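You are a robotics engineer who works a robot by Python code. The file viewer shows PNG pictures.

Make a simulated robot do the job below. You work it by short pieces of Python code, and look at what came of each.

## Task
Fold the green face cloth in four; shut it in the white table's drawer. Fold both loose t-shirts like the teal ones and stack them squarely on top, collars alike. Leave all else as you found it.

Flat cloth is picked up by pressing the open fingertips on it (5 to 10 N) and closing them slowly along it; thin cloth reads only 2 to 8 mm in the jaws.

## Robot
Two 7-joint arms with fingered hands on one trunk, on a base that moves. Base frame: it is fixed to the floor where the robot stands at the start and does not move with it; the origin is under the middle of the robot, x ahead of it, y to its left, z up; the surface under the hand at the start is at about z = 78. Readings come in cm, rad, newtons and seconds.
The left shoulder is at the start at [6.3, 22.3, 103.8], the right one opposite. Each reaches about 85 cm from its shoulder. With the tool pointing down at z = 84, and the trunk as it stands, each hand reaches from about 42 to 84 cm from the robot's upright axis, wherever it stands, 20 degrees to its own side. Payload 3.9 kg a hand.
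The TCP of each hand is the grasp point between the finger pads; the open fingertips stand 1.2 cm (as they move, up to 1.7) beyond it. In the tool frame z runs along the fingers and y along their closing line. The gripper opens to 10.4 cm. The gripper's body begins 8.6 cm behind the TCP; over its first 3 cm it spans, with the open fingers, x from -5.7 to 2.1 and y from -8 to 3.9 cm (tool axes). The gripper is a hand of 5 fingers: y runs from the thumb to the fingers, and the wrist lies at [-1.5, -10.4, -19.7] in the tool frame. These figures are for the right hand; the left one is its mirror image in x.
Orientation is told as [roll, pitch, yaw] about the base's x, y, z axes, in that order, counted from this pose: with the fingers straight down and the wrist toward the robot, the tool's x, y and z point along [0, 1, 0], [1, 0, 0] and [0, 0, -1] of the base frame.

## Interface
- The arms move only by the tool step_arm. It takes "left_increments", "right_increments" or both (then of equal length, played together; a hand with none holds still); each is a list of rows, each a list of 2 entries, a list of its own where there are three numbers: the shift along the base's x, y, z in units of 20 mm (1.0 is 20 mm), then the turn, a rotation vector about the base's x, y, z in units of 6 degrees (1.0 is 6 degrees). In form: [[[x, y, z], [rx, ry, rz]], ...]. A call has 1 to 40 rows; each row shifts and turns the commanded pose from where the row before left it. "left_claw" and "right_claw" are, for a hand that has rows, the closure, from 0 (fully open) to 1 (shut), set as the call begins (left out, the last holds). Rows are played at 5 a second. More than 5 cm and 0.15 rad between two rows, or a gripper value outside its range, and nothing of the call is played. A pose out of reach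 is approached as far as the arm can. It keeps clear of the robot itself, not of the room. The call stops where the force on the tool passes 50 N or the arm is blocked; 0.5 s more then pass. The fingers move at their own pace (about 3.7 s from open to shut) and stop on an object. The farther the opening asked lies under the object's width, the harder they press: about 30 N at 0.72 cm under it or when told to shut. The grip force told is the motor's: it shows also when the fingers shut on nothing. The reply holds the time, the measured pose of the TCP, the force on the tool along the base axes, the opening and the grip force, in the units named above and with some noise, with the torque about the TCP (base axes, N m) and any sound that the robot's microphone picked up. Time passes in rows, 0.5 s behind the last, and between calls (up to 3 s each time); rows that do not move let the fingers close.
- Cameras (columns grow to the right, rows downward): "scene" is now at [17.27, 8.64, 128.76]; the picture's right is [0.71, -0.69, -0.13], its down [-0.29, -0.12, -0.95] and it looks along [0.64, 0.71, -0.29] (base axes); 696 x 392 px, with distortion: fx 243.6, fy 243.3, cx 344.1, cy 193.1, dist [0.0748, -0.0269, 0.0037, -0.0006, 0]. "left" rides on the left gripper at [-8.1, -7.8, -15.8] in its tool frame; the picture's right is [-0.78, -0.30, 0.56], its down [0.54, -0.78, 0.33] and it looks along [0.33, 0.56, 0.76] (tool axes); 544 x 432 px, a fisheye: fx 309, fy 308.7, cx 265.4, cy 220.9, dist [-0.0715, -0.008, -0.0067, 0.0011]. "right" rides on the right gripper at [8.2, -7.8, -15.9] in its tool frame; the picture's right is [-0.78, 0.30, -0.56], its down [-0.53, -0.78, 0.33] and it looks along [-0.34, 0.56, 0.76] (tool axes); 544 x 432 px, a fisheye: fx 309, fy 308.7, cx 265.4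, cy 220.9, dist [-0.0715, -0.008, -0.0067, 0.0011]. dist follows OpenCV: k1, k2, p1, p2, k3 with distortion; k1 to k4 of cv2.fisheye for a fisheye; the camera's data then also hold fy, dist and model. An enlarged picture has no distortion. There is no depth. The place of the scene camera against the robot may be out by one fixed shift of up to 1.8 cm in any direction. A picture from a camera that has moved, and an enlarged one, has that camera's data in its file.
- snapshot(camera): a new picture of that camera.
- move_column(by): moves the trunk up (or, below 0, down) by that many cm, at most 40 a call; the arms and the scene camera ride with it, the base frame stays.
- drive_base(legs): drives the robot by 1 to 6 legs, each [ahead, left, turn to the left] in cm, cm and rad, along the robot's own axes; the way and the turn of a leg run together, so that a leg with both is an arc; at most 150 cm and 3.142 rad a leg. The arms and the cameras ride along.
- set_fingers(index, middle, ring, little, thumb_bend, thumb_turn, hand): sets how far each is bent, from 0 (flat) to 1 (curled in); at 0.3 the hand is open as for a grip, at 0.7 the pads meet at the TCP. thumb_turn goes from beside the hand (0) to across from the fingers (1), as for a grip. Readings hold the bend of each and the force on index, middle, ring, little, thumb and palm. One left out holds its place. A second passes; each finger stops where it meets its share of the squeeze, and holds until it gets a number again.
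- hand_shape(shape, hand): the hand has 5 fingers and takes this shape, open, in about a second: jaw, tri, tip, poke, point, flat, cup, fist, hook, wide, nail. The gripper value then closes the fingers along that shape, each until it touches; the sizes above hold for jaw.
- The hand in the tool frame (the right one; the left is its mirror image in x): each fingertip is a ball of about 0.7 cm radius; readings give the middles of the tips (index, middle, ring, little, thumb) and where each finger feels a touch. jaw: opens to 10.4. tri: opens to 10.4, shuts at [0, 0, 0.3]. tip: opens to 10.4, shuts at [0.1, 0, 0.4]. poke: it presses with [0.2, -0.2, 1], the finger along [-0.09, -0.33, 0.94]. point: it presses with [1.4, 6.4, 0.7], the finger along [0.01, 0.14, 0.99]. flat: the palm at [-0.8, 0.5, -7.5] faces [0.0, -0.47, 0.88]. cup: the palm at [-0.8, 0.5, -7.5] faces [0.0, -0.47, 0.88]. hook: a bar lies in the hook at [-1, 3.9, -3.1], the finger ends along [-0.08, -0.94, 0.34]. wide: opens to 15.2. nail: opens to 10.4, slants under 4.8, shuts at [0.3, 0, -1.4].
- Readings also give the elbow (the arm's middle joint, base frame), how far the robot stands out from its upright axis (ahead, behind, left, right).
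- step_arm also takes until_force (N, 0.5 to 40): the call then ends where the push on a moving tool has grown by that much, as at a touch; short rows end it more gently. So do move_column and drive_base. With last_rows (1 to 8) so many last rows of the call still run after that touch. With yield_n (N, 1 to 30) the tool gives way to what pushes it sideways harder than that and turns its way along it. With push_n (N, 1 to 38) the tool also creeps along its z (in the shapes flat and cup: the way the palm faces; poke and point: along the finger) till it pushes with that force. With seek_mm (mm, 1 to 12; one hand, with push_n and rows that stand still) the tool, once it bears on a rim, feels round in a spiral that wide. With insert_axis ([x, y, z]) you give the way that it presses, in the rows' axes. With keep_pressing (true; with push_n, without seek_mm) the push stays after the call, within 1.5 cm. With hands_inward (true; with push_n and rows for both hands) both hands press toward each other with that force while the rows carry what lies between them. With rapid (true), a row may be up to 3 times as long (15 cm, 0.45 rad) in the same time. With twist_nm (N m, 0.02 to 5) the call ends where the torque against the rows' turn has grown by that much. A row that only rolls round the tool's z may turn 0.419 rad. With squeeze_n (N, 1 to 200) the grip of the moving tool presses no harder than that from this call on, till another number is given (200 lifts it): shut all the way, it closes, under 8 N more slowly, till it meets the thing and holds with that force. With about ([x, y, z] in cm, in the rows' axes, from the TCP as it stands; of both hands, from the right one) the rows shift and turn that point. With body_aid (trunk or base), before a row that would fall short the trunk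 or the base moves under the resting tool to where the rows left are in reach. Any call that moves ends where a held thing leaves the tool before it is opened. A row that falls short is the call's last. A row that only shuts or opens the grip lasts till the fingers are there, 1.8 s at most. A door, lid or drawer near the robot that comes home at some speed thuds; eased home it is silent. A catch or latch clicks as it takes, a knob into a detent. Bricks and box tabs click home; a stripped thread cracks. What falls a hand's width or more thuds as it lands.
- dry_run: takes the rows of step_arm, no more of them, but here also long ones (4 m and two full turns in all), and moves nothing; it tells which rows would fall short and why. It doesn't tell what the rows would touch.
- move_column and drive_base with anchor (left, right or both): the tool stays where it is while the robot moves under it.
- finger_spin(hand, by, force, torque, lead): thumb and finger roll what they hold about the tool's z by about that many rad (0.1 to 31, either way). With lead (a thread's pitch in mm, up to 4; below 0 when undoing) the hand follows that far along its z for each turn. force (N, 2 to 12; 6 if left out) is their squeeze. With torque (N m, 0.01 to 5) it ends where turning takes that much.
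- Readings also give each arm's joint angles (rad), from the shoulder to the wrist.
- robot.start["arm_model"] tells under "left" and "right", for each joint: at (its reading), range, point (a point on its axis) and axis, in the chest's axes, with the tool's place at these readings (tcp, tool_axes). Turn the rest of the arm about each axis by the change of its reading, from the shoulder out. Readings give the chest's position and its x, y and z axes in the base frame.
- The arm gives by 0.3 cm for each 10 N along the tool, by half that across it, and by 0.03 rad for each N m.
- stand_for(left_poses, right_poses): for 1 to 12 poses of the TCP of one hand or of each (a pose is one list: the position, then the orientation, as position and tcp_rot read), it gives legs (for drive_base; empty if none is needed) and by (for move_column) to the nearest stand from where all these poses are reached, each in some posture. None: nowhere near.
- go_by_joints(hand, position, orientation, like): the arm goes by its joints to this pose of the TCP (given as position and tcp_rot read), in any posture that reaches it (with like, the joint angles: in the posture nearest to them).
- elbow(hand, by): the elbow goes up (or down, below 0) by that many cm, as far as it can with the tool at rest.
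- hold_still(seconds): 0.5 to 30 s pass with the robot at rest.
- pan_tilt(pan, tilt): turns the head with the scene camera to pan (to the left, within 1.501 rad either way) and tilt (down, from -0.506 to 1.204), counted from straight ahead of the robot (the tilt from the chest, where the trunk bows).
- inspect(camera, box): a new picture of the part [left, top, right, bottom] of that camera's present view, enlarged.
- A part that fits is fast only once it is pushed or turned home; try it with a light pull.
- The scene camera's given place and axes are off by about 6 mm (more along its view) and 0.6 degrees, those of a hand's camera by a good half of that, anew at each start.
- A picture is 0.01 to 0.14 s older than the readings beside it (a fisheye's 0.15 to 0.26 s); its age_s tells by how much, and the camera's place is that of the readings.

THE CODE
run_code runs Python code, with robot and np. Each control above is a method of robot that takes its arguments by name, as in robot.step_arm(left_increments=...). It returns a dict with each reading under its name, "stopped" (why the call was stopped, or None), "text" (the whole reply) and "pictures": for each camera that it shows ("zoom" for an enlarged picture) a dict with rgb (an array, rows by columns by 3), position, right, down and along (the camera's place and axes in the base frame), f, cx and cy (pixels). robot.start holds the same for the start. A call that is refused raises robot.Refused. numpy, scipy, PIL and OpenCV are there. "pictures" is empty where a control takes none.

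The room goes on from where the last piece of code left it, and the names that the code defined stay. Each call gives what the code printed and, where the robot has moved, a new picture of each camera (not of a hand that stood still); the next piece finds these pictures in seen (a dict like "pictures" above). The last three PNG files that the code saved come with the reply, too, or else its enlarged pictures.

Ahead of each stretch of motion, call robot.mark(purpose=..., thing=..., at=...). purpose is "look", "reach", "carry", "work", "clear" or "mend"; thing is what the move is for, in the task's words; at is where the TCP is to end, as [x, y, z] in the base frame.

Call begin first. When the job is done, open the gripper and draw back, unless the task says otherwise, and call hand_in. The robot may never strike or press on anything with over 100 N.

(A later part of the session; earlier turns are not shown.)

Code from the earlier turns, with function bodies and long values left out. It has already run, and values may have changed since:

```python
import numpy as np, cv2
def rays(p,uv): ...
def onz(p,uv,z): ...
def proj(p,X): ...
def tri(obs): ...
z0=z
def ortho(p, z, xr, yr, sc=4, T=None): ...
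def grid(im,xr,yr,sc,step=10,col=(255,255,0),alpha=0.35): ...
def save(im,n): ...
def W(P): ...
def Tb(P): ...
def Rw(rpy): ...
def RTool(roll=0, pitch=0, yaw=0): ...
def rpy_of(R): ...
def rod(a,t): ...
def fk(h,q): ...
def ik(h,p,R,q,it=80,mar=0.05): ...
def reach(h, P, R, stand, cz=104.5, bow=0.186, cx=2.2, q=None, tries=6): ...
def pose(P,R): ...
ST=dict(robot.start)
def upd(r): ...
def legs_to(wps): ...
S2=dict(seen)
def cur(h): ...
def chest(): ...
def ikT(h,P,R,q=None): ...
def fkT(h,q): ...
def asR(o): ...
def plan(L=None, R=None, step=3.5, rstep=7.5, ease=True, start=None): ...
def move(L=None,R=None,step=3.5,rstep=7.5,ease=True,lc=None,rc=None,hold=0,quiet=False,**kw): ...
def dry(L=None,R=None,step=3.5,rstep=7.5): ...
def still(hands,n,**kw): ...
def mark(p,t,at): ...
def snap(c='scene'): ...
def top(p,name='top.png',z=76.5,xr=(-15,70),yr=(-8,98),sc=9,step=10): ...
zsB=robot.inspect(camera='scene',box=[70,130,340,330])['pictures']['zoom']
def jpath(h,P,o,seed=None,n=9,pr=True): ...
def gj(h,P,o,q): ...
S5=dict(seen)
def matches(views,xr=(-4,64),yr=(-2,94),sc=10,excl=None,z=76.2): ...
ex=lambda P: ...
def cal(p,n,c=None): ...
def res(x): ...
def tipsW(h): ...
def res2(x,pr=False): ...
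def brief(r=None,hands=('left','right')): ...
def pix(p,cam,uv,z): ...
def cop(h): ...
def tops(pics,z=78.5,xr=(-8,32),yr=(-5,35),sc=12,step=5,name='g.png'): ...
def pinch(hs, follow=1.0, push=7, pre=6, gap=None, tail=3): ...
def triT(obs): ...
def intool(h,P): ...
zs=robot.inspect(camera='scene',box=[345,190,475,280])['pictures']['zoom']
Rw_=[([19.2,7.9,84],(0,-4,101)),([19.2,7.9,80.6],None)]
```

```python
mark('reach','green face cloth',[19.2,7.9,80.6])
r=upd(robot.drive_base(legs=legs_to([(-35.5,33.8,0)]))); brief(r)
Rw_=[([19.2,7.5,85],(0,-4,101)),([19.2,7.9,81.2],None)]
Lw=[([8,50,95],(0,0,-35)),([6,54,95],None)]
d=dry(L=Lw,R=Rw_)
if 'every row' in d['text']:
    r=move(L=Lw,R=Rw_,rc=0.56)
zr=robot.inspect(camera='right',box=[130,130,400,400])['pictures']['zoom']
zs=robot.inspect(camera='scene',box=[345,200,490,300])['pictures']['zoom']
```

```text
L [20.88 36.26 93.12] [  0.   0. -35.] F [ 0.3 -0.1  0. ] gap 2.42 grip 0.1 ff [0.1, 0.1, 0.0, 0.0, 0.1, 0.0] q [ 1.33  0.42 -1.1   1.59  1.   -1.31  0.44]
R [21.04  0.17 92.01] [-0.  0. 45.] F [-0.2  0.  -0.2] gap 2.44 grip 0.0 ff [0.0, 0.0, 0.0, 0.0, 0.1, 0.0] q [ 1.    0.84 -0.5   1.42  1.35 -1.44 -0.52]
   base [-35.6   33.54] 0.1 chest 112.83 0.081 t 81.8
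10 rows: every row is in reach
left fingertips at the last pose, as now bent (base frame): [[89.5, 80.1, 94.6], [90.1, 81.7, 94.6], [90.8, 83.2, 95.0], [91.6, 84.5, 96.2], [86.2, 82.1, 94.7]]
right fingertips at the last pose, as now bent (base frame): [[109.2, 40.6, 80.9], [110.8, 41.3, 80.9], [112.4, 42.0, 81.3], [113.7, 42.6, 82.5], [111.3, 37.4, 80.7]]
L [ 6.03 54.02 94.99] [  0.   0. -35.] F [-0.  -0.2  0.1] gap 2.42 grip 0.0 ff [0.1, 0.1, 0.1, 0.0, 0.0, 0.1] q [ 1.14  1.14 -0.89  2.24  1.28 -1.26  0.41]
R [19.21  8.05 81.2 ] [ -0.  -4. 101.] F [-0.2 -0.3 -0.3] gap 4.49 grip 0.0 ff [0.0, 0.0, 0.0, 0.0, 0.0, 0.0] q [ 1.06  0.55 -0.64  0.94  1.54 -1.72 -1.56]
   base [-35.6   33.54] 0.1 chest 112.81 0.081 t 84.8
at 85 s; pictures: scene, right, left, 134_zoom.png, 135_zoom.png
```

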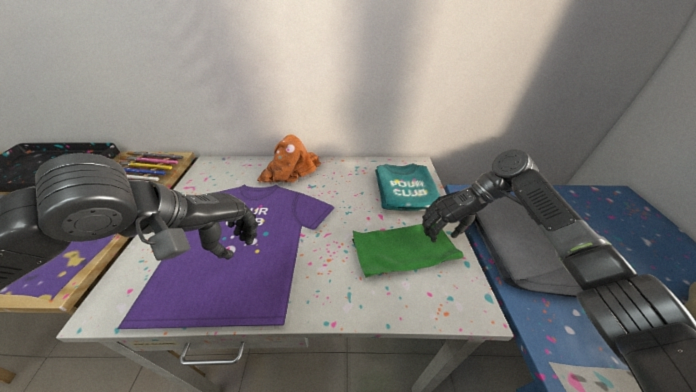

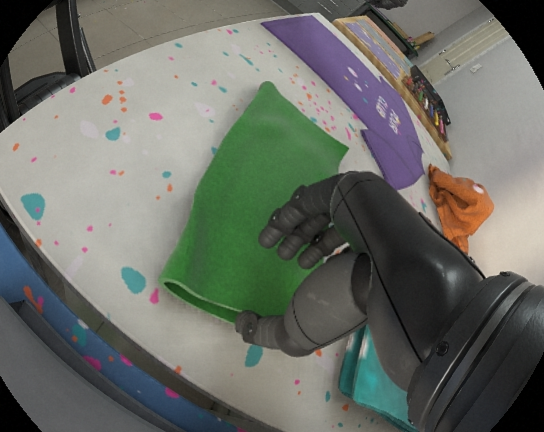

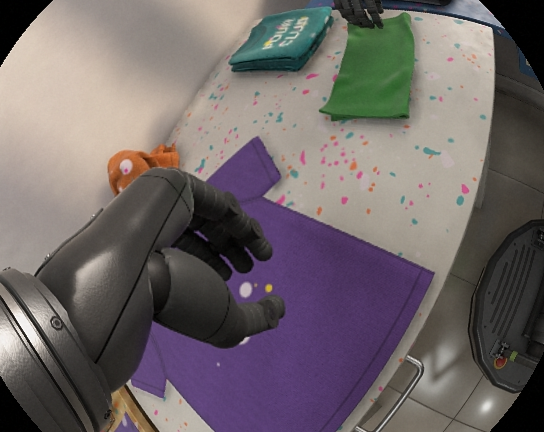

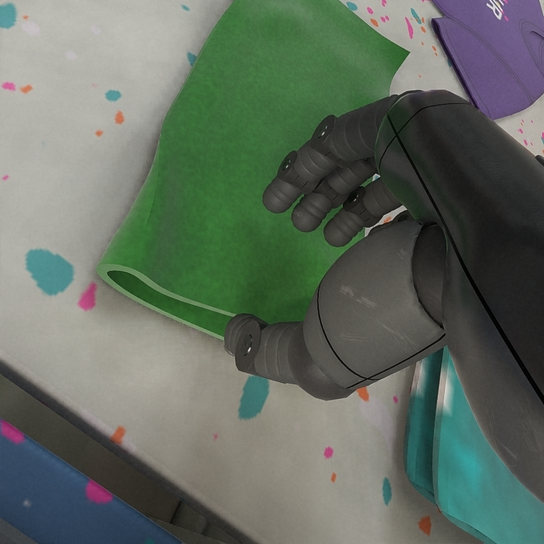

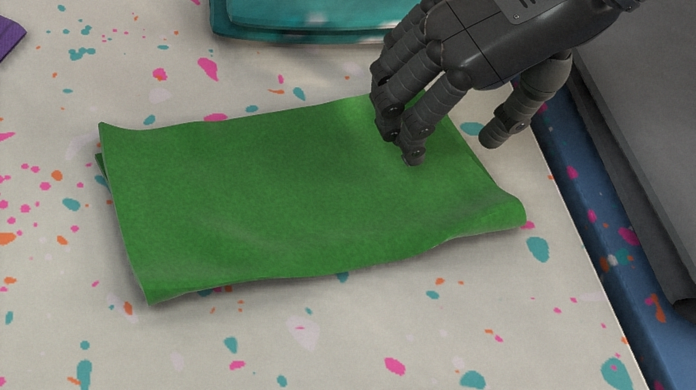

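```python
e=pix(zr,'right',[[150,308],[222,338]],78.3); print(e, Tb(tipsW('right')))
r=move(R=[([19.2,7.9,79.9],None)],step=1)
r=pinch(['right'],follow=1.0,push=8)
zr=robot.inspect(camera='right',box=[130,130,400,400])['pictures']['zoom']
zs=robot.inspect(camera='scene',box=[345,200,490,300])['pictures']['zoom']
```

```text
[[16.76  4.63 78.3 ]
 [20.05  5.52 78.3 ]] [[18.   10.95 81.03]
 [19.78 11.17 80.97]
 [21.42 11.59 81.42]
 [22.91 11.89 82.64]
 [19.86  5.06 80.7 ]]
R [19.27  7.79 79.85] [ -0.  -4. 101.] F [-0.1  0.   0. ] gap 4.51 grip 0.1 ff [0.0, 0.0, 0.0, 0.0, 0.0, 0.0] q [ 1.05  0.55 -0.64  0.9   1.53 -1.7  -1.6 ]
   base [-35.6   33.54] 0.1 chest 112.81 0.081 t 86.5
pressed [('right', array([19.27,  7.87, 79.44]), array([-0.1 ,  2.1 , -7.96]))]
left_mean force [0.03, -0.13, -0.04]
right_mean force [0.2, 0.47, 8.69]
R [19.01  9.75 79.58] [ -1.  -4. 101.] F [ 1.8 -1.2  8.1] gap 0.0 grip 30.2 ff [0.0, 0.0, 0.1, 0.0, 0.0, 0.0] q [ 1.02  0.53 -0.63  0.96  1.53 -1.68 -1.55]
   base [-35.6   33.54] 0.0 chest 112.81 0.081 t 90.6
right tips [[0.67, 0.43, 0.36], [-1.03, 0.74, 0.24], [-0.09, -1.49, 0.23]] thumb-idx/mid [2.07 2.42]
at 91 s; pictures: scene, right, 140_zoom.png, 141_zoom.png
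```

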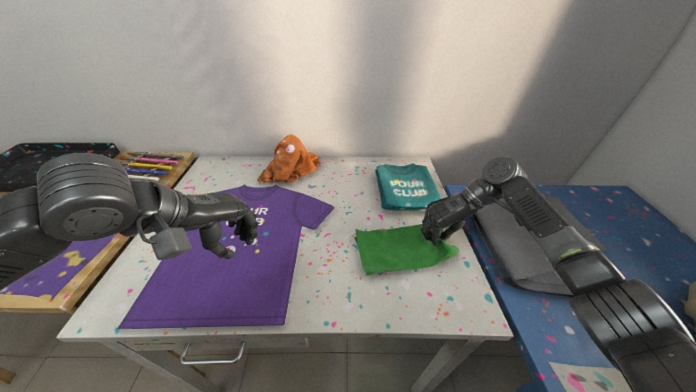

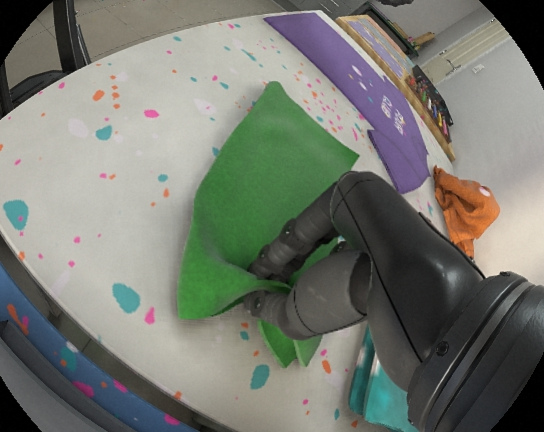

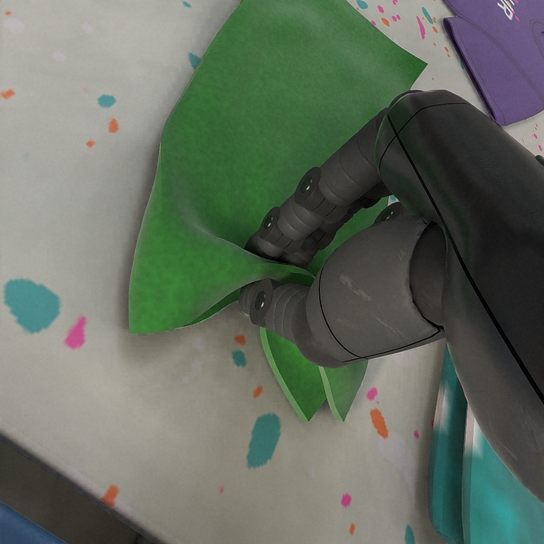

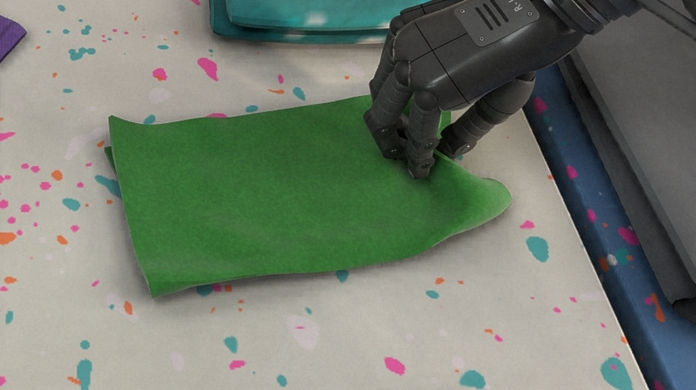

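```python
Rw_=[([18.8,10.8,83],(0,0,101)),([17.8,15.5,87.3],(0,15,101)),([16.6,21.5,86.3],(0,30,101)),([15.9,25.0,82.8],(0,42,101))]
d=dry(R=Rw_,step=1.6,rstep=5)
mark('work','green face cloth',[15.9,25,82.8])
if 'every row' in d['text']: r=move(R=Rw_,step=1.6,rstep=5)
zs=robot.inspect(camera='scene',box=[335,195,465,295])['pictures']['zoom']
zl=robot.inspect(camera='left',box=[290,10,450,150])['pictures']['zoom']
```

```text
15 rows: every row is in reach
right fingertips at the last pose, as now bent (base frame): [[103.0, 54.8, 81.8], [104.3, 55.7, 81.7], [106.2, 56.0, 82.3], [107.1, 57.5, 83.1], [104.0, 53.9, 83.1]]
R [15.75 25.02 82.41] [  0.  42. 101.] F [1.  0.9 0.7] gap 0.0 grip 30.6 ff [0.0, 0.0, 0.0, 0.1, 0.0, 0.1] q [ 1.26  0.21 -1.21  1.29  1.06 -1.78 -0.78]
   base [-35.6   33.54] 0.1 chest 112.84 0.081 t 94.0
at 94 s; pictures: scene, right, 145_zoom.png, 146_zoom.png
```

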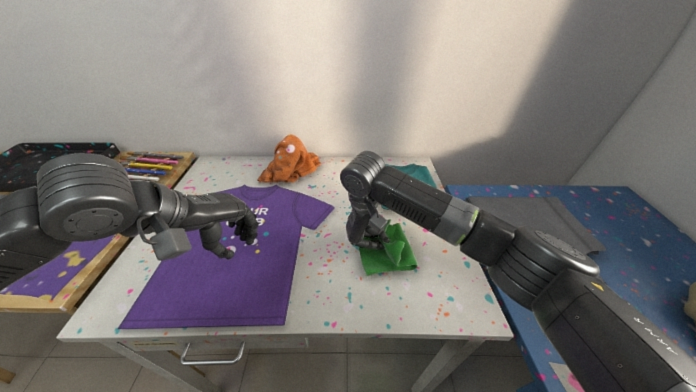

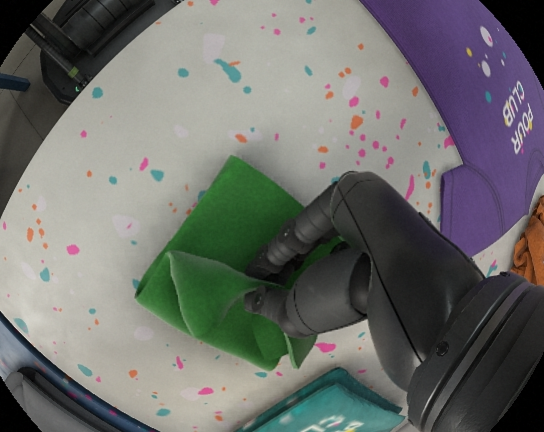

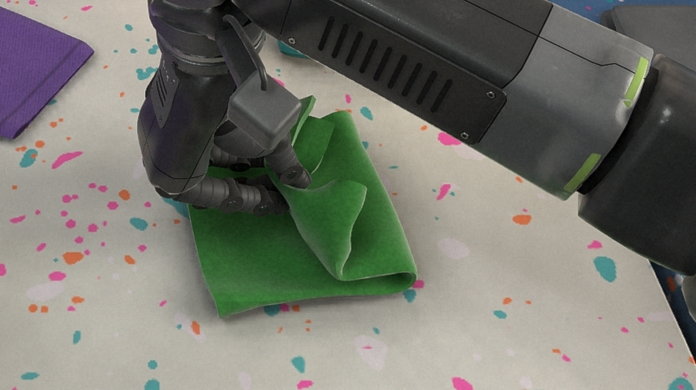

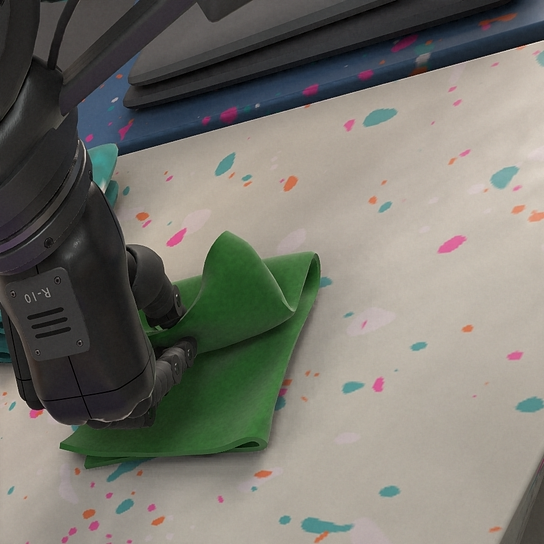

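```python
mark('clear','green face cloth',[14,35,88])
r=move(R=[([15.7,26.3,82.7],(0,42,101))],step=0.3,ease=False,rc=0.78,quiet=True)
r=move(R=[([15.0,31,82.3],(0,30,101)),([14.5,34.5,83],(0,15,101)),([14,34,89],(0,0,101))],step=1.6,rstep=5)
zs=robot.inspect(camera='scene',box=[335,195,465,295])['pictures']['zoom']
zl=robot.inspect(camera='left',box=[290,10,450,150])['pictures']['zoom']
```

```text
STOPPED: stopped in row 5 (right hand): the held thing left the tool; the commanded pose is now the measured one
stopped in row 5 (right hand) the held thing left the tool; the commanded pose is now the measured one
R [14.85 32.48 82.42] [ -1.  25. 101.] F [0.7 0.9 0.3] gap 2.31 grip 0.0 ff [0.0, 0.1, 0.0, 0.0, 0.0, 0.0] q [ 1.23  0.17 -1.14  1.28  1.21 -1.6  -0.78]
   base [-35.6   33.54] 0.1 chest 112.86 0.081 t 97.3
at 97 s; pictures: scene, right, 150_zoom.png, 151_zoom.png
```

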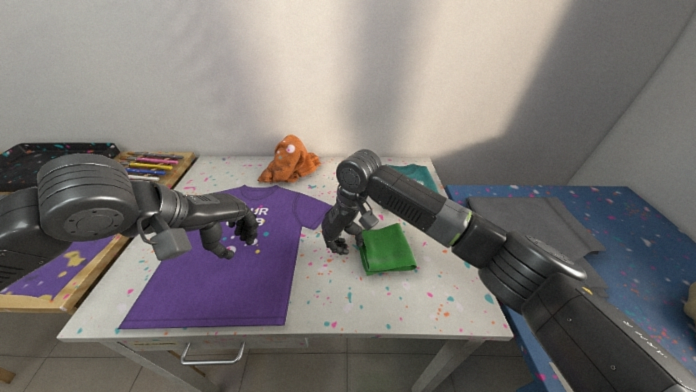

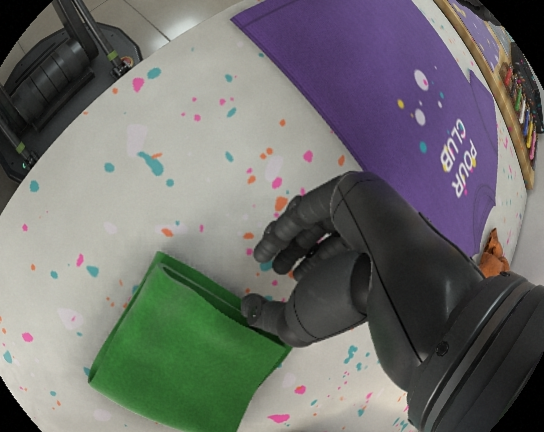

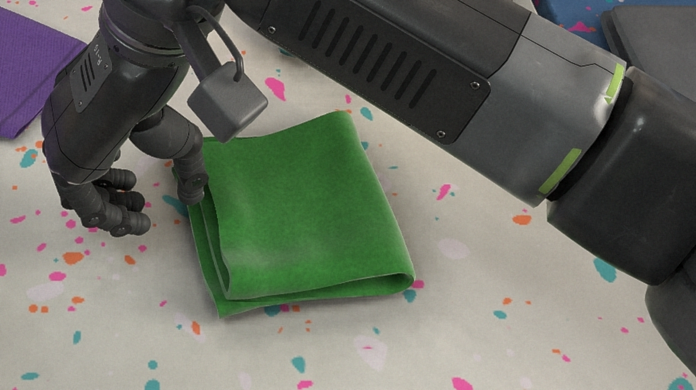

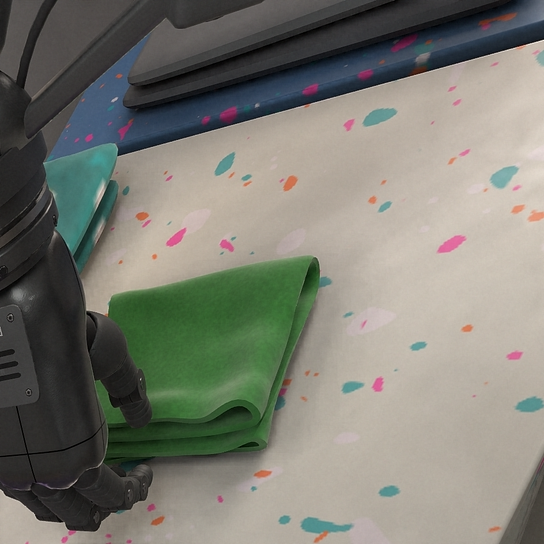

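```python
print('fold edge',triT([('scene',zs,(415,281)),('left',zl,(317,259))]), pix(zs,'scene',[[415,281],[349,114],[382,195]],79.3), pix(zs,'scene',[[219,316],[229,297]],79))
zh=robot.inspect(camera='scene',box=[150,325,300,392])['pictures']['zoom']
zh2=robot.inspect(camera='left',box=[330,330,460,432])['pictures']['zoom']
print('handle a',triT([('scene',zsB,(424,377)),('left',S2['left'],(446,246)),('left',S5['left'],(412,296))]))
print('handle b',triT([('scene',zsB,(332,378)),('left',S2['left'],(389,281)),('left',S5['left'],(367,371))]))
# drawer front corners from the first views
for nm,obs in [('front bottom right',[('scene',z0,(281,326)),('scene',S2['scene'],(311,316))]),('front top right',[('scene',z0,(277,275)),('scene',S2['scene'],(311,304))])]:
    print(nm,triT(obs))
```

```text
fold edge (array([11.29, 16.56, 79.21]), array([1.7, 1.7])) [[11.11 16.62 79.3 ]
 [24.77 18.42 79.3 ]
 [17.61 17.41 79.3 ]] [[ 8.92 28.97 79.  ]
 [10.2  28.27 79.  ]]
handle a (array([-4.87, 57.  , 69.6 ]), array([1.3, 1.1, 2.2]))
handle b (array([-4.42, 69.01, 68.38]), array([1.6, 0.4, 0.5]))
front bottom right (array([-2.08, 42.88, 66.29]), array([1.3, 0.8]))
front top right (array([-3.15, 41.98, 75.48]), array([1.2, 0.8]))
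at 97 s; pictures: 153_zoom.png, 154_zoom.png
```

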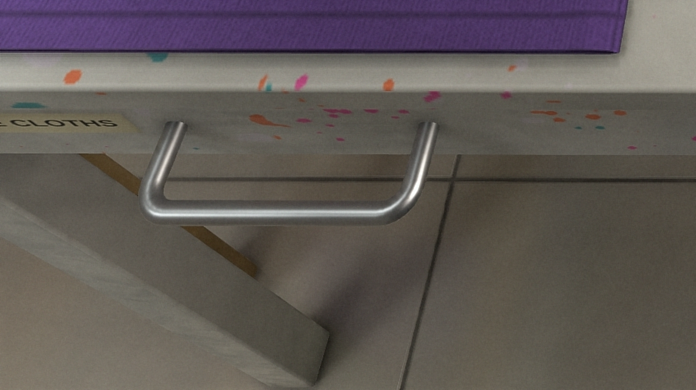

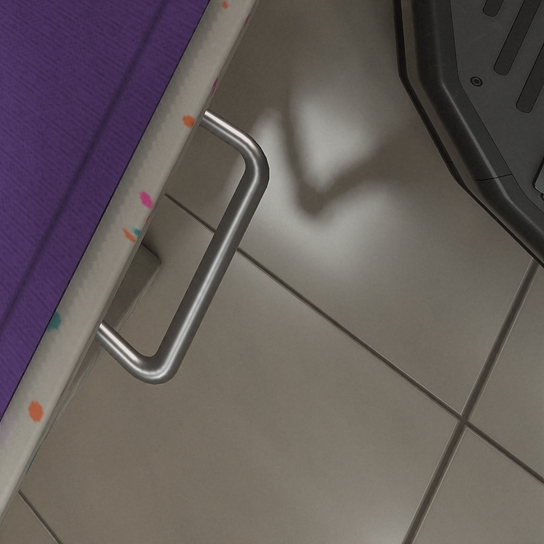

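```python
print('handle R',triT([('scene',zh,(398,208)),('left',zh2,(256,165))]))
print('handle L',triT([('scene',zh,(155,208)),('left',zh2,(157,368))]))
Rw_=[([15,29,86.5],(0,0,100)),([17.0,20,85],(0,-18,98)),([17.3,18.9,81.2],(0,-20,98))]
d=dry(R=Rw_,step=2.5)
mark('reach','green face cloth',[17.3,18.9,81])
if 'every row' in d['text']: r=move(R=Rw_,step=2.5,rc=0.5)
print(Tb(tipsW('right')))
zr=robot.inspect(camera='right',box=[130,130,400,400])['pictures']['zoom']
zl=robot.inspect(camera='left',box=[290,10,450,150])['pictures']['zoom']
```

```text
handle R (array([-5.12, 57.53, 69.83]), array([5.6, 5. ]))
handle L (array([-5.17, 68.27, 70.4 ]), array([3.1, 3. ]))
10 rows: every row is in reach
right fingertips at the last pose, as now bent (base frame): [[105.2, 50.8, 81.4], [106.8, 51.4, 81.4], [108.4, 52.0, 81.7], [109.9, 52.3, 83.0], [106.9, 47.7, 80.3]]
R [17.24 18.84 81.13] [  0. -20.  98.] F [-0.4 -0.4 -0.6] gap 5.04 grip 0.1 ff [0.0, 0.1, 0.1, 0.0, 0.0, 0.1] q [ 0.93  0.49 -0.63  1.08  1.76 -1.54 -1.43]
   base [-35.6   33.54] 0.1 chest 112.86 0.081 t 99.8
[[16.16 21.97 81.93]
 [17.85 22.19 81.85]
 [19.57 22.42 82.24]
 [21.   22.31 83.48]
 [17.67 15.79 79.69]]
at 100 s; pictures: scene, right, 157_zoom.png, 158_zoom.png
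```

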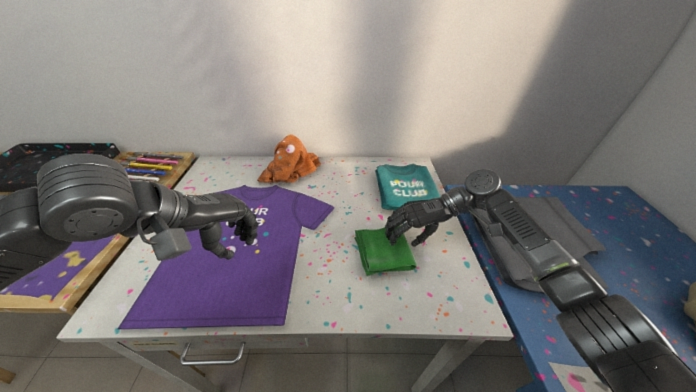

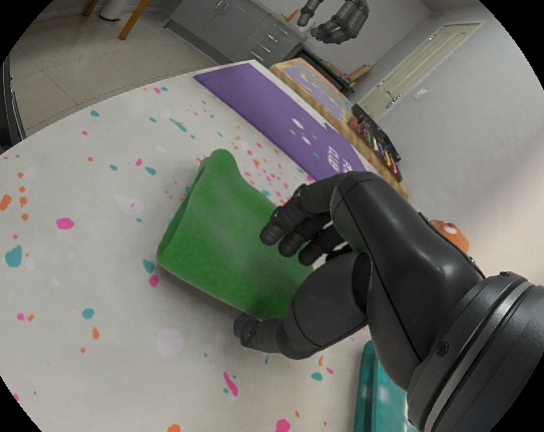

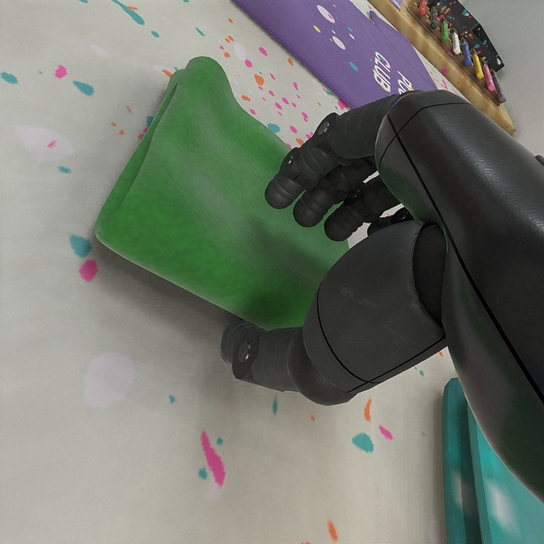

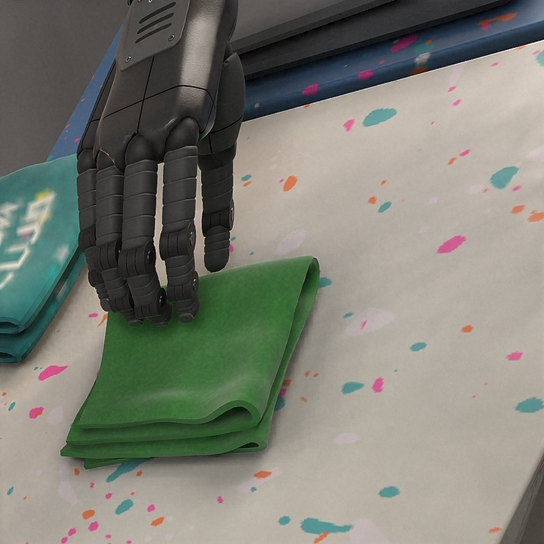

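```python
r=move(R=[([17.2,19.3,79.95],(0,-13,98))],step=0.7,rstep=4,quiet=True)
r=pinch(['right'],follow=0.8,push=6,pre=4)
zr=robot.inspect(camera='right',box=[130,130,400,400])['pictures']['zoom']
zs=robot.inspect(camera='scene',box=[335,195,465,295])['pictures']['zoom']
```

```text
pressed [('right', array([17.32, 19.36, 80.01]), array([ 0.05, -3.52, -8.38]))]
left_mean force [0.25, 0.23, -0.01]
right_mean force [-0.88, -0.21, 6.45]
R [16.95 21.27 80.02] [ -0. -13.  98.] F [-1.8  0.3  7.2] gap 0.82 grip 30.3 ff [0.0, 0.1, 0.0, 0.0, 0.1, 0.1] q [ 0.94  0.47 -0.69  1.16  1.65 -1.49 -1.34]
   base [-35.6   33.54] 0.1 chest 112.87 0.079 t 105.0
right tips [[0.31, 1.35, 0.32], [-1.24, 1.15, 0.37], [-0.04, -1.09, 0.2]] thumb-idx/mid [2.47 2.55]
at 105 s; pictures: scene, right, 163_zoom.png, 164_zoom.png
```

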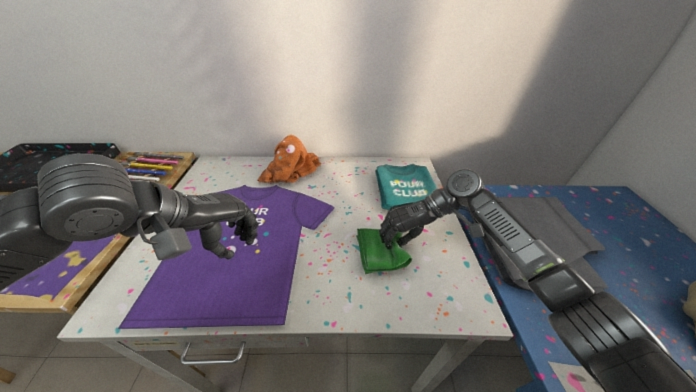

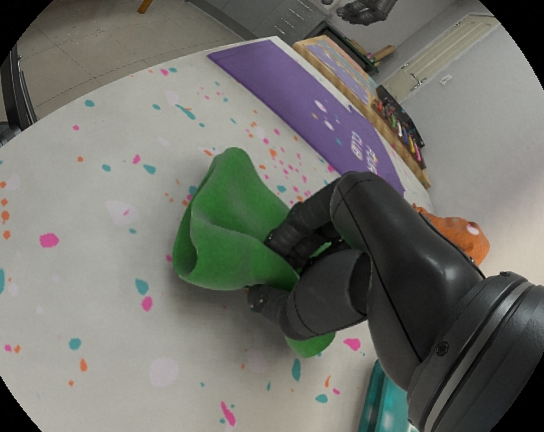

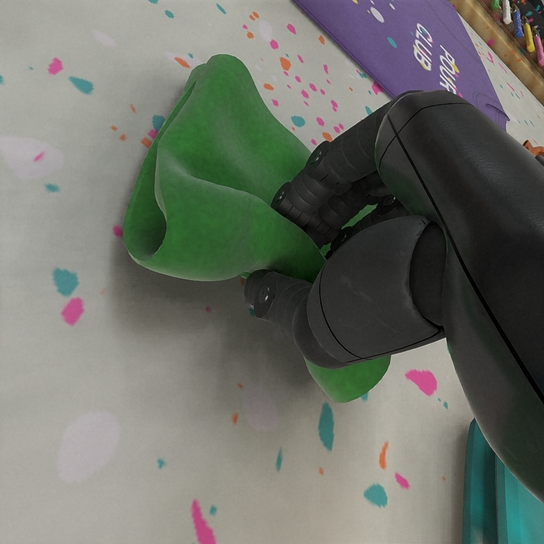

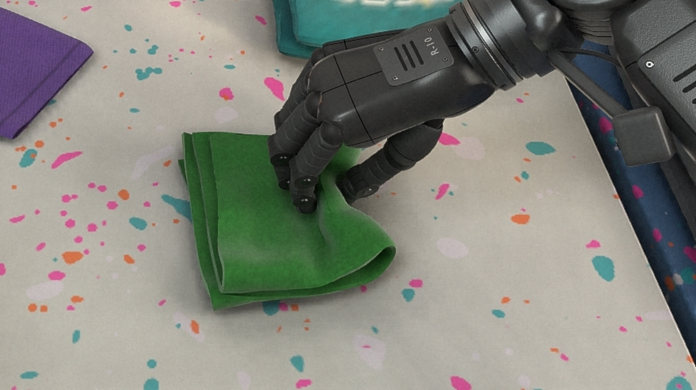

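```python
mark('carry','green face cloth',[12,26,92])
Rw_=[([16.8,21.3,83],(0,-25,98)),([13,24,91],(0,-45,90))]
r=move(R=Rw_,step=2.0,rstep=6)
zs=robot.inspect(camera='scene',box=[320,170,480,300])['pictures']['zoom']
zl=robot.inspect(camera='left',box=[290,0,480,150])['pictures']['zoom']
```

```text
R [13.06 23.89 90.54] [  1. -45.  89.] F [-0.8 -0.8 -1.4] gap 0.32 grip 30.0 ff [0.1, 0.0, 0.0, 0.1, 0.0, 0.0] q [ 0.68  0.51 -0.37  1.45  2.   -1.36 -1.22]
   base [-35.6   33.54] 0.1 chest 112.86 0.08 t 107.1
at 107 s; pictures: scene, right, 167_zoom.png, 168_zoom.png
```

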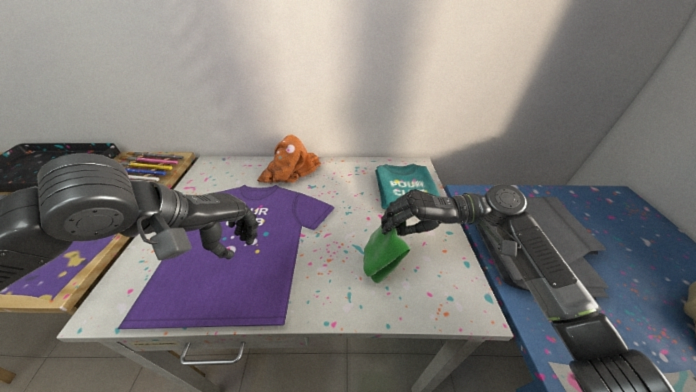

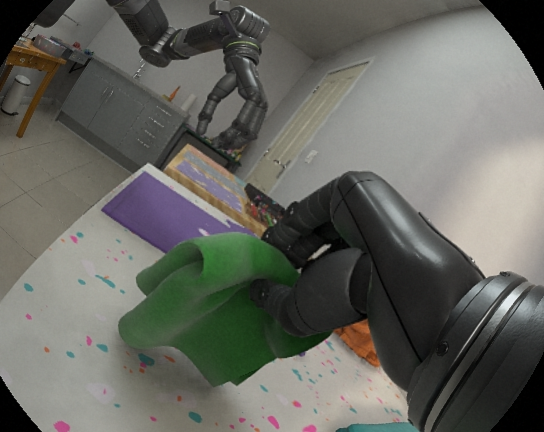

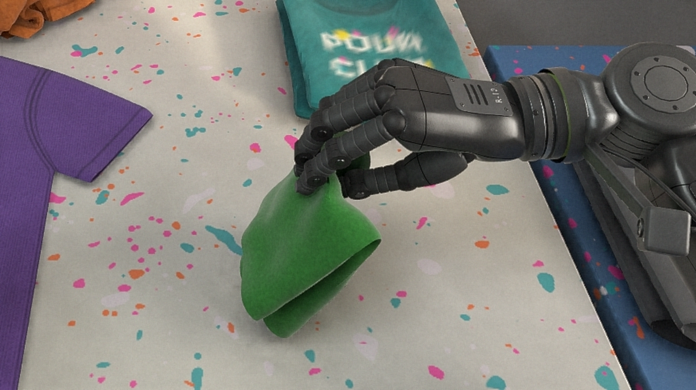

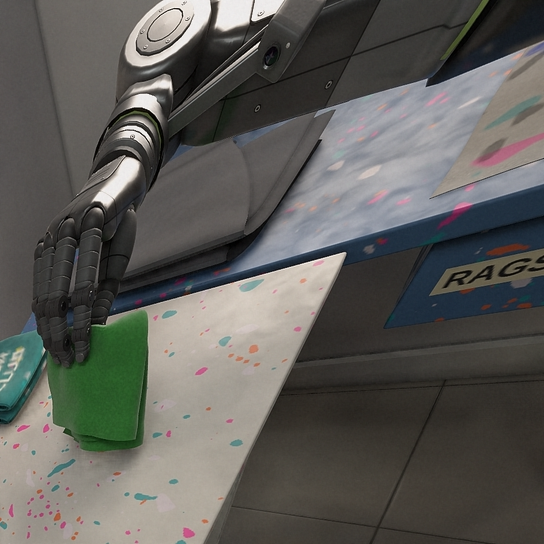

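```python
mark('carry','green face cloth',[-7,37,91])
r=upd(robot.drive_base(legs=legs_to([(-56,47,0)]))); brief(r)
Lw=[([-14,64,82],(0,-45,-10)),([-9.5,63,71.5],(0,-70,0))]
d=dry(L=Lw)
d2=dry(L=Lw+[([-4.2,63,69.7],None),([-24,63,69.7],None)])
mark('reach',"white table's drawer",[-9.5,63,71.5])
if 'every row' in d2['text']: r=move(L=Lw,lc=0.64)
zl=robot.inspect(camera='left',box=[170,130,440,400])['pictures']['zoom']
zs=robot.inspect(camera='scene',box=[200,230,360,340])['pictures']['zoom']
```

```text
L [-14.57  67.41  94.97] [  0.   0. -35.] F [ 0.2  0.2 -0.1] gap 2.42 grip 0.0 ff [0.0, 0.0, 0.0, 0.0, 0.0, 0.0] q [ 1.14  1.14 -0.89  2.24  1.28 -1.26  0.41]
R [-7.6  37.3  90.49] [  1. -45.  89.] F [-0.7 -0.5 -1.6] gap 0.23 grip 30.3 ff [0.1, 0.0, 0.0, 0.1, 0.0, 0.0] q [ 0.68  0.51 -0.36  1.45  2.   -1.36 -1.22]
   base [-56.01  46.81] 0.3 chest 112.86 0.081 t 110.1
12 rows: every row is in reach
left fingertips at the last pose, as now bent (base frame): [[72.0, 86.5, 73.2], [71.6, 88.2, 73.1], [70.9, 89.8, 73.3], [69.6, 91.0, 73.9], [70.5, 86.8, 69.5]]
27 rows: every row is in reach
left fingertips at the last pose, as now bent (base frame): [[57.9, 83.5, 71.4], [57.5, 85.1, 71.3], [56.8, 86.7, 71.5], [55.4, 88.0, 72.1], [56.4, 83.8, 67.7]]
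L [-9.56 62.92 71.55] [ -0. -70.   0.] F [ 0.3  0.3 -0.4] gap 3.7 grip 0.1 ff [0.0, 0.0, 0.0, 0.0, 0.1, 0.0] q [ 0.17  0.52 -1.01  1.49 -1.81 -1.13  2.29]
   base [-56.01  46.8 ] 0.3 chest 112.84 0.08 t 113.4
at 113 s; pictures: scene, right, left, 174_zoom.png, 175_zoom.png
```

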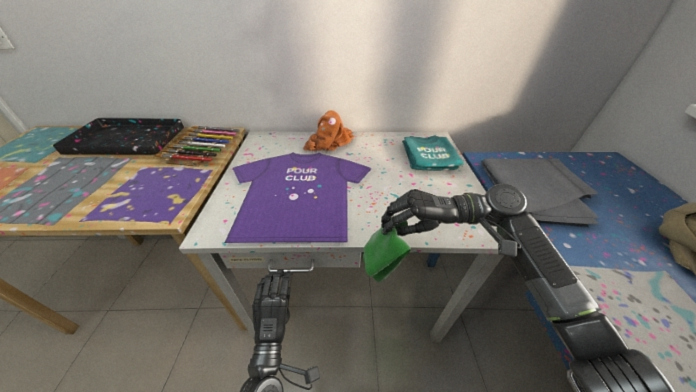

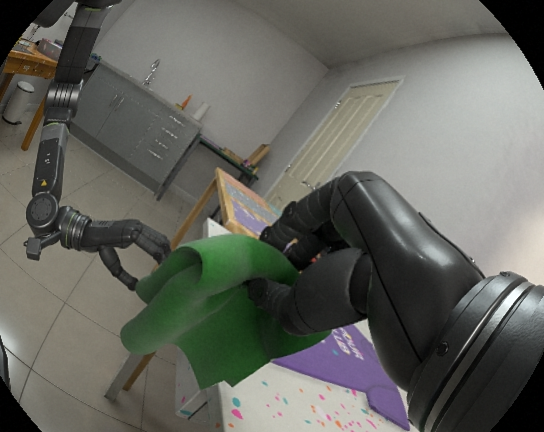

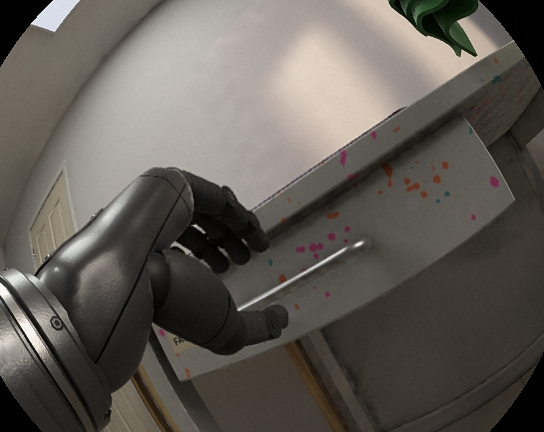

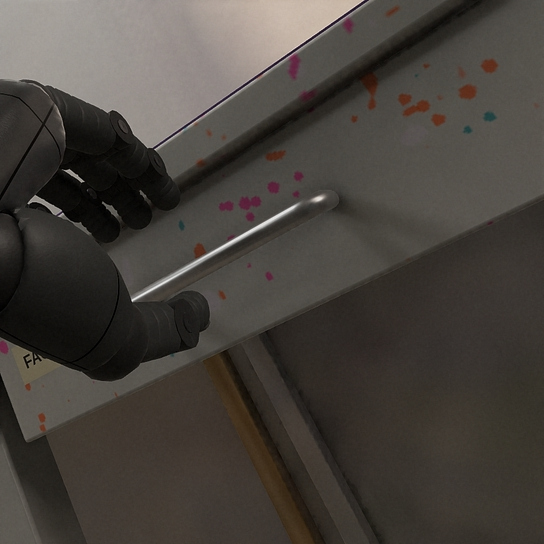

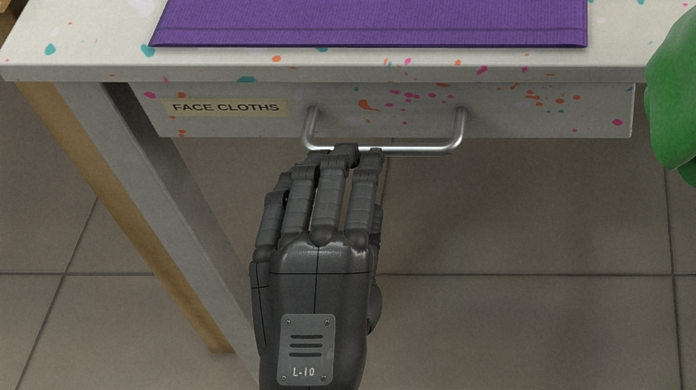

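```python
print('bar R',triT([('scene',zs,(452,149)),('left',zl,(312,203)),('left',zh2,(256,165))]))
print('foot R',triT([('scene',zs,(461,111)),('left',zl,(330,200))]))
print('spot',triT([('scene',zs,(618,122)),('left',seen['left'],(494,182))]))
print('front br',triT([('scene',zs,(630,137)),('left',seen['left'],(514,200))]))
print('front bl',triT([('scene',zs,(160,137)),('left',seen['left'],(181,380))]))
```

```text
bar R (array([-5.32, 57.43, 70.43]), array([3.6, 2.4, 3.9]))
foot R (array([-1.93, 56.94, 70.29]), array([1.9, 3. ]))
spot (array([-1.71, 44.14, 68.43]), array([1.7, 1.3]))
front br (array([-1.62, 43.04, 65.99]), array([1.6, 1.1]))
front bl (array([-1.87, 82.48, 66.31]), array([0.9, 0.5]))
at 113 s; pictures: none, as the robot has not moved
```

```python
mark('reach',"white table's drawer",[-4.7,62,70.1])
r=move(L=[([-7.5,62.3,70.4],None),([-4.7,62,70.1],None)],step=1.5)
if not r['stopped']:
    r=still(['left'],1,left_claw=1.0)
    print(ST['left_fingertips'])
    mark('work',"white table's drawer",[-24.7,62,70.1])
    r=move(L=[([-24.7,62,70.1],None)],step=1.6,yield_n=8)
zs=robot.inspect(camera='scene',box=[170,225,400,360])['pictures']['zoom']
```

```text
L [-4.69 62.   70.13] [ -0. -70.   0.] F [ 0.2  0.4 -0.6] gap 3.7 grip 0.0 ff [0.0, 0.0, 0.1, 0.0, 0.0, 0.0] q [ 0.29  0.43 -1.01  1.29 -1.82 -1.1   2.37]
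   base [-56.01  46.81] 0.3 chest 112.84 0.08 t 114.8
left_mean force [1.37, 0.45, -0.33]
left_touch [None, None, [2.81, 0.4, -0.72], [4.32, 0.52, -1.09], [0.0, -0.2, -0.4]]
right_mean force [-0.65, -0.66, -1.48]
L [-4.53 62.03 69.88] [  1. -70.  -1.] F [ 4.2  0.2 -0.8] gap 0.0 grip 30.5 ff [0.1, 0.0, 3.3, 5.6, 28.2, 0.0] q [ 0.29  0.43 -1.02  1.28 -1.82 -1.09  2.36]
   base [-56.    46.81] 0.3 chest 112.83 0.081 t 117.3
[[-0.51, 0.37, 0.29], [0.98, 0.03, 0.22], [2.84, 0.44, -0.01], [4.34, 0.91, -1.21], [-0.01, -0.38, 0.1]]
left_touch [None, None, [2.82, 0.42, -0.69], [4.31, 0.65, -1.15], [-0.09, -0.18, -0.43]]
L [-24.53  62.04  69.92] [  2. -70.  -2.] F [10.3 -1.8 -4.5] gap 0.0 grip 30.2 ff [0.1, 0.0, 4.0, 4.7, 30.9, 0.1] q [-0.11  0.59 -1.11  1.63 -1.97 -1.37  2.23]
   base [-56.01  46.81] 0.3 chest 112.83 0.081 t 120.6
at 121 s; pictures: scene, left, 180_zoom.png
```

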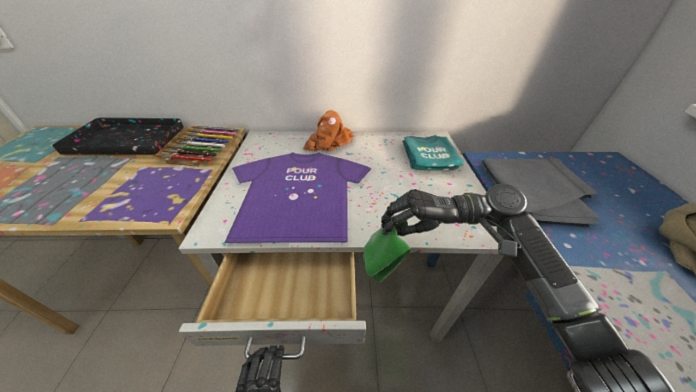

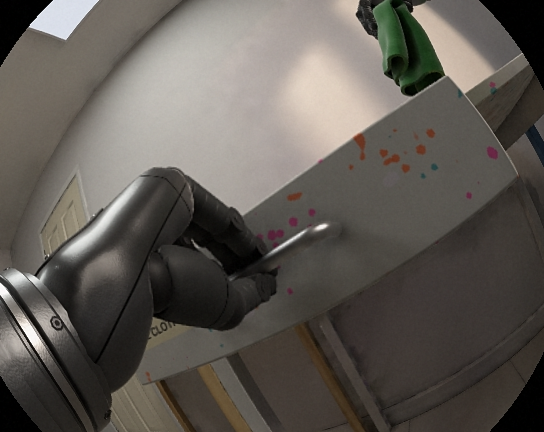

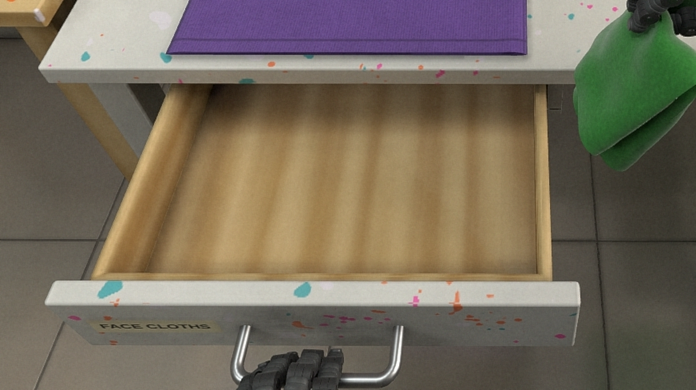

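```python
print('walls',pix(zs,'scene',[[548,275],[541,90],[92,277],[172,90]],73.5))
for zf in (66.5,67.5,68.5): print(zf,pix(zs,'scene',[[530,250],[155,250]],zf))
r=move(L=[([-28.5,62,69.9],None)],step=1.3,yield_n=8)
Rw_=[([-12,58,90],(0,-35,90)),([-13.2,70,82.5],(0,-32,90))]
d=dry(R=Rw_,step=2.5)
d2=dry(R=Rw_+[([-13.2,69,77],(0,-32,90)),([-13.2,64,69.5],(0,-22,90))])
mark('carry','green face cloth',[-13.2,70,82.5])
if 'every row' in d2['text']: r=move(R=Rw_,step=2.5)
zs=robot.inspect(camera='scene',box=[170,200,420,380])['pictures']['zoom']
```

```text
walls [[-19.02  45.15  73.5 ]
 [ -2.12  45.26  73.5 ]
 [-19.11  80.71  73.5 ]
 [ -2.05  80.46  73.5 ]]
66.5 [[-14.16  46.41  66.5 ]
 [-14.1   79.98  66.5 ]]
67.5 [[-14.58  46.42  67.5 ]
 [-14.52  79.49  67.5 ]]
68.5 [[-15.    46.44  68.5 ]
 [-14.94  79.01  68.5 ]]
left_touch [None, None, [2.86, 0.39, -0.61], [4.32, 0.52, -1.08], [-0.06, -0.18, -0.53]]
L [-28.46  62.03  69.93] [  2. -70.  -2.] F [10.3  0.  -4.1] gap 0.0 grip 30.6 ff [0.0, 0.1, 4.1, 4.8, 30.9, 0.0] q [-0.17  0.61 -1.14  1.64 -2.02 -1.44  2.23]
   base [-56.01  46.81] 0.3 chest 112.83 0.081 t 122.1
16 rows: every row is in reach
right fingertips at the last pose, as now bent (base frame): [[64.7, 94.3, 82.9], [66.9, 94.5, 82.6], [68.4, 93.9, 82.6], [69.9, 93.5, 83.7], [65.9, 92.5, 82.0]]
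16 rows: every row is in reach
right fingertips at the last pose, as now bent (base frame): [[66.0, 88.5, 69.6], [68.1, 88.6, 69.4], [69.7, 88.1, 69.6], [71.1, 87.9, 70.8], [67.1, 86.5, 69.1]]
left_touch [None, None, [2.87, 0.4, -0.72], [4.32, 0.53, -1.14], [-0.08, -0.16, -0.46]]
R [-13.22  69.95  82.52] [ -0. -32.  90.] F [-0.5 -0.3 -1.3] gap 0.15 grip 29.3 ff [0.1, 0.0, 0.0, 0.0, 0.0, 0.1] q [ 0.81 -0.01 -0.95  1.34  1.39 -0.83 -0.86]
   base [-56.01  46.81] 0.3 chest 112.85 0.081 t 126.4
at 127 s; pictures: scene, right, left, 186_zoom.png
```

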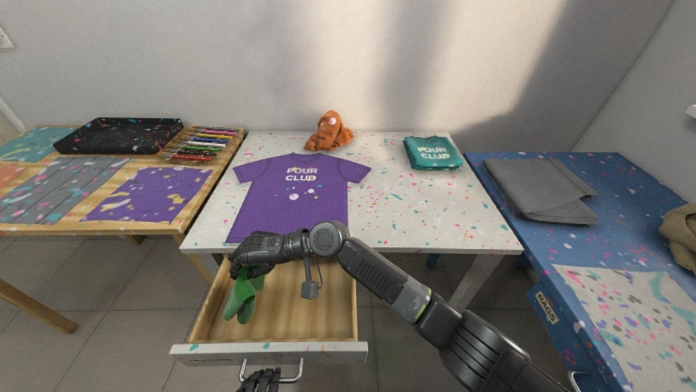

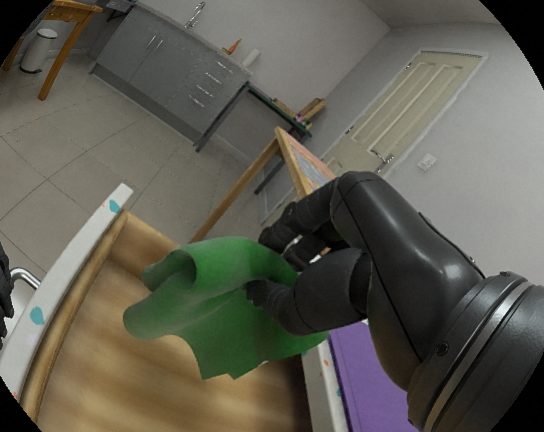

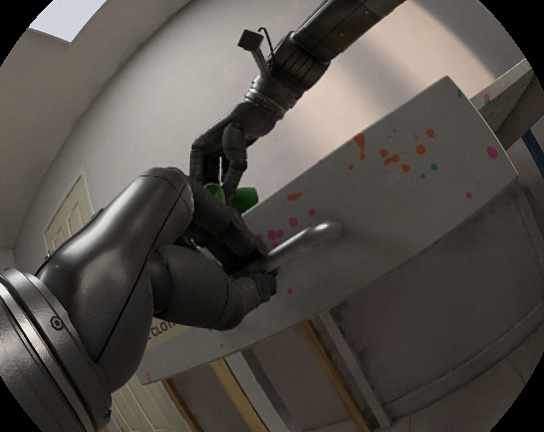

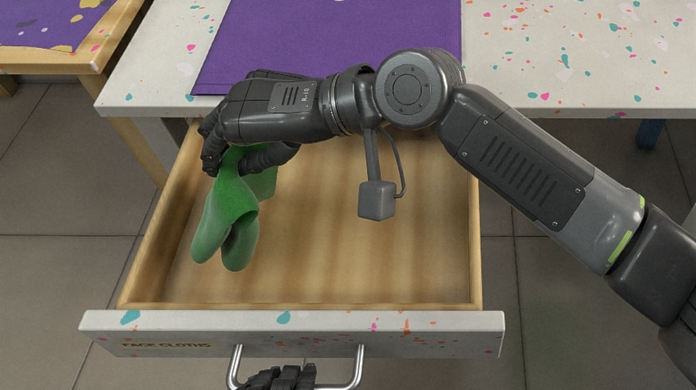

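```python
Rw_=[([-13.2,71,79],(0,-48,90)),([-13.2,67.5,75.5],(0,-45,90)),([-13.2,63.5,72],(0,-32,90)),([-13.2,61.5,70.2],(0,-22,90))]
d=dry(R=Rw_,step=1.5,rstep=5)
mark('carry','green face cloth',[-13.2,61.5,70.2])
if 'every row' in d['text']: r=move(R=Rw_,step=1.5,rstep=5)
zs=robot.inspect(camera='scene',box=[170,230,390,380])['pictures']['zoom']
```

```text
14 rows: every row is in reach
right fingertips at the last pose, as now bent (base frame): [[66.5, 86.0, 70.2], [68.7, 86.1, 70.0], [70.2, 85.6, 70.2], [71.7, 85.4, 71.4], [67.7, 84.1, 69.7]]
left_touch [None, None, [2.79, 0.41, -0.72], [4.28, 0.58, -1.13], [-0.11, -0.26, -0.5]]
R [-13.31  61.54  70.3 ] [  0. -22.  90.] F [-0.6  0.4  1.6] gap 0.0 grip 30.1 ff [0.0, 0.0, 0.0, 0.1, 0.1, 0.1] q [ 0.87  0.2  -1.26  1.26  1.64 -0.68 -1.03]
   base [-56.01  46.81] 0.3 chest 112.83 0.081 t 130.3
at 130 s; pictures: scene, right, 190_zoom.png
```

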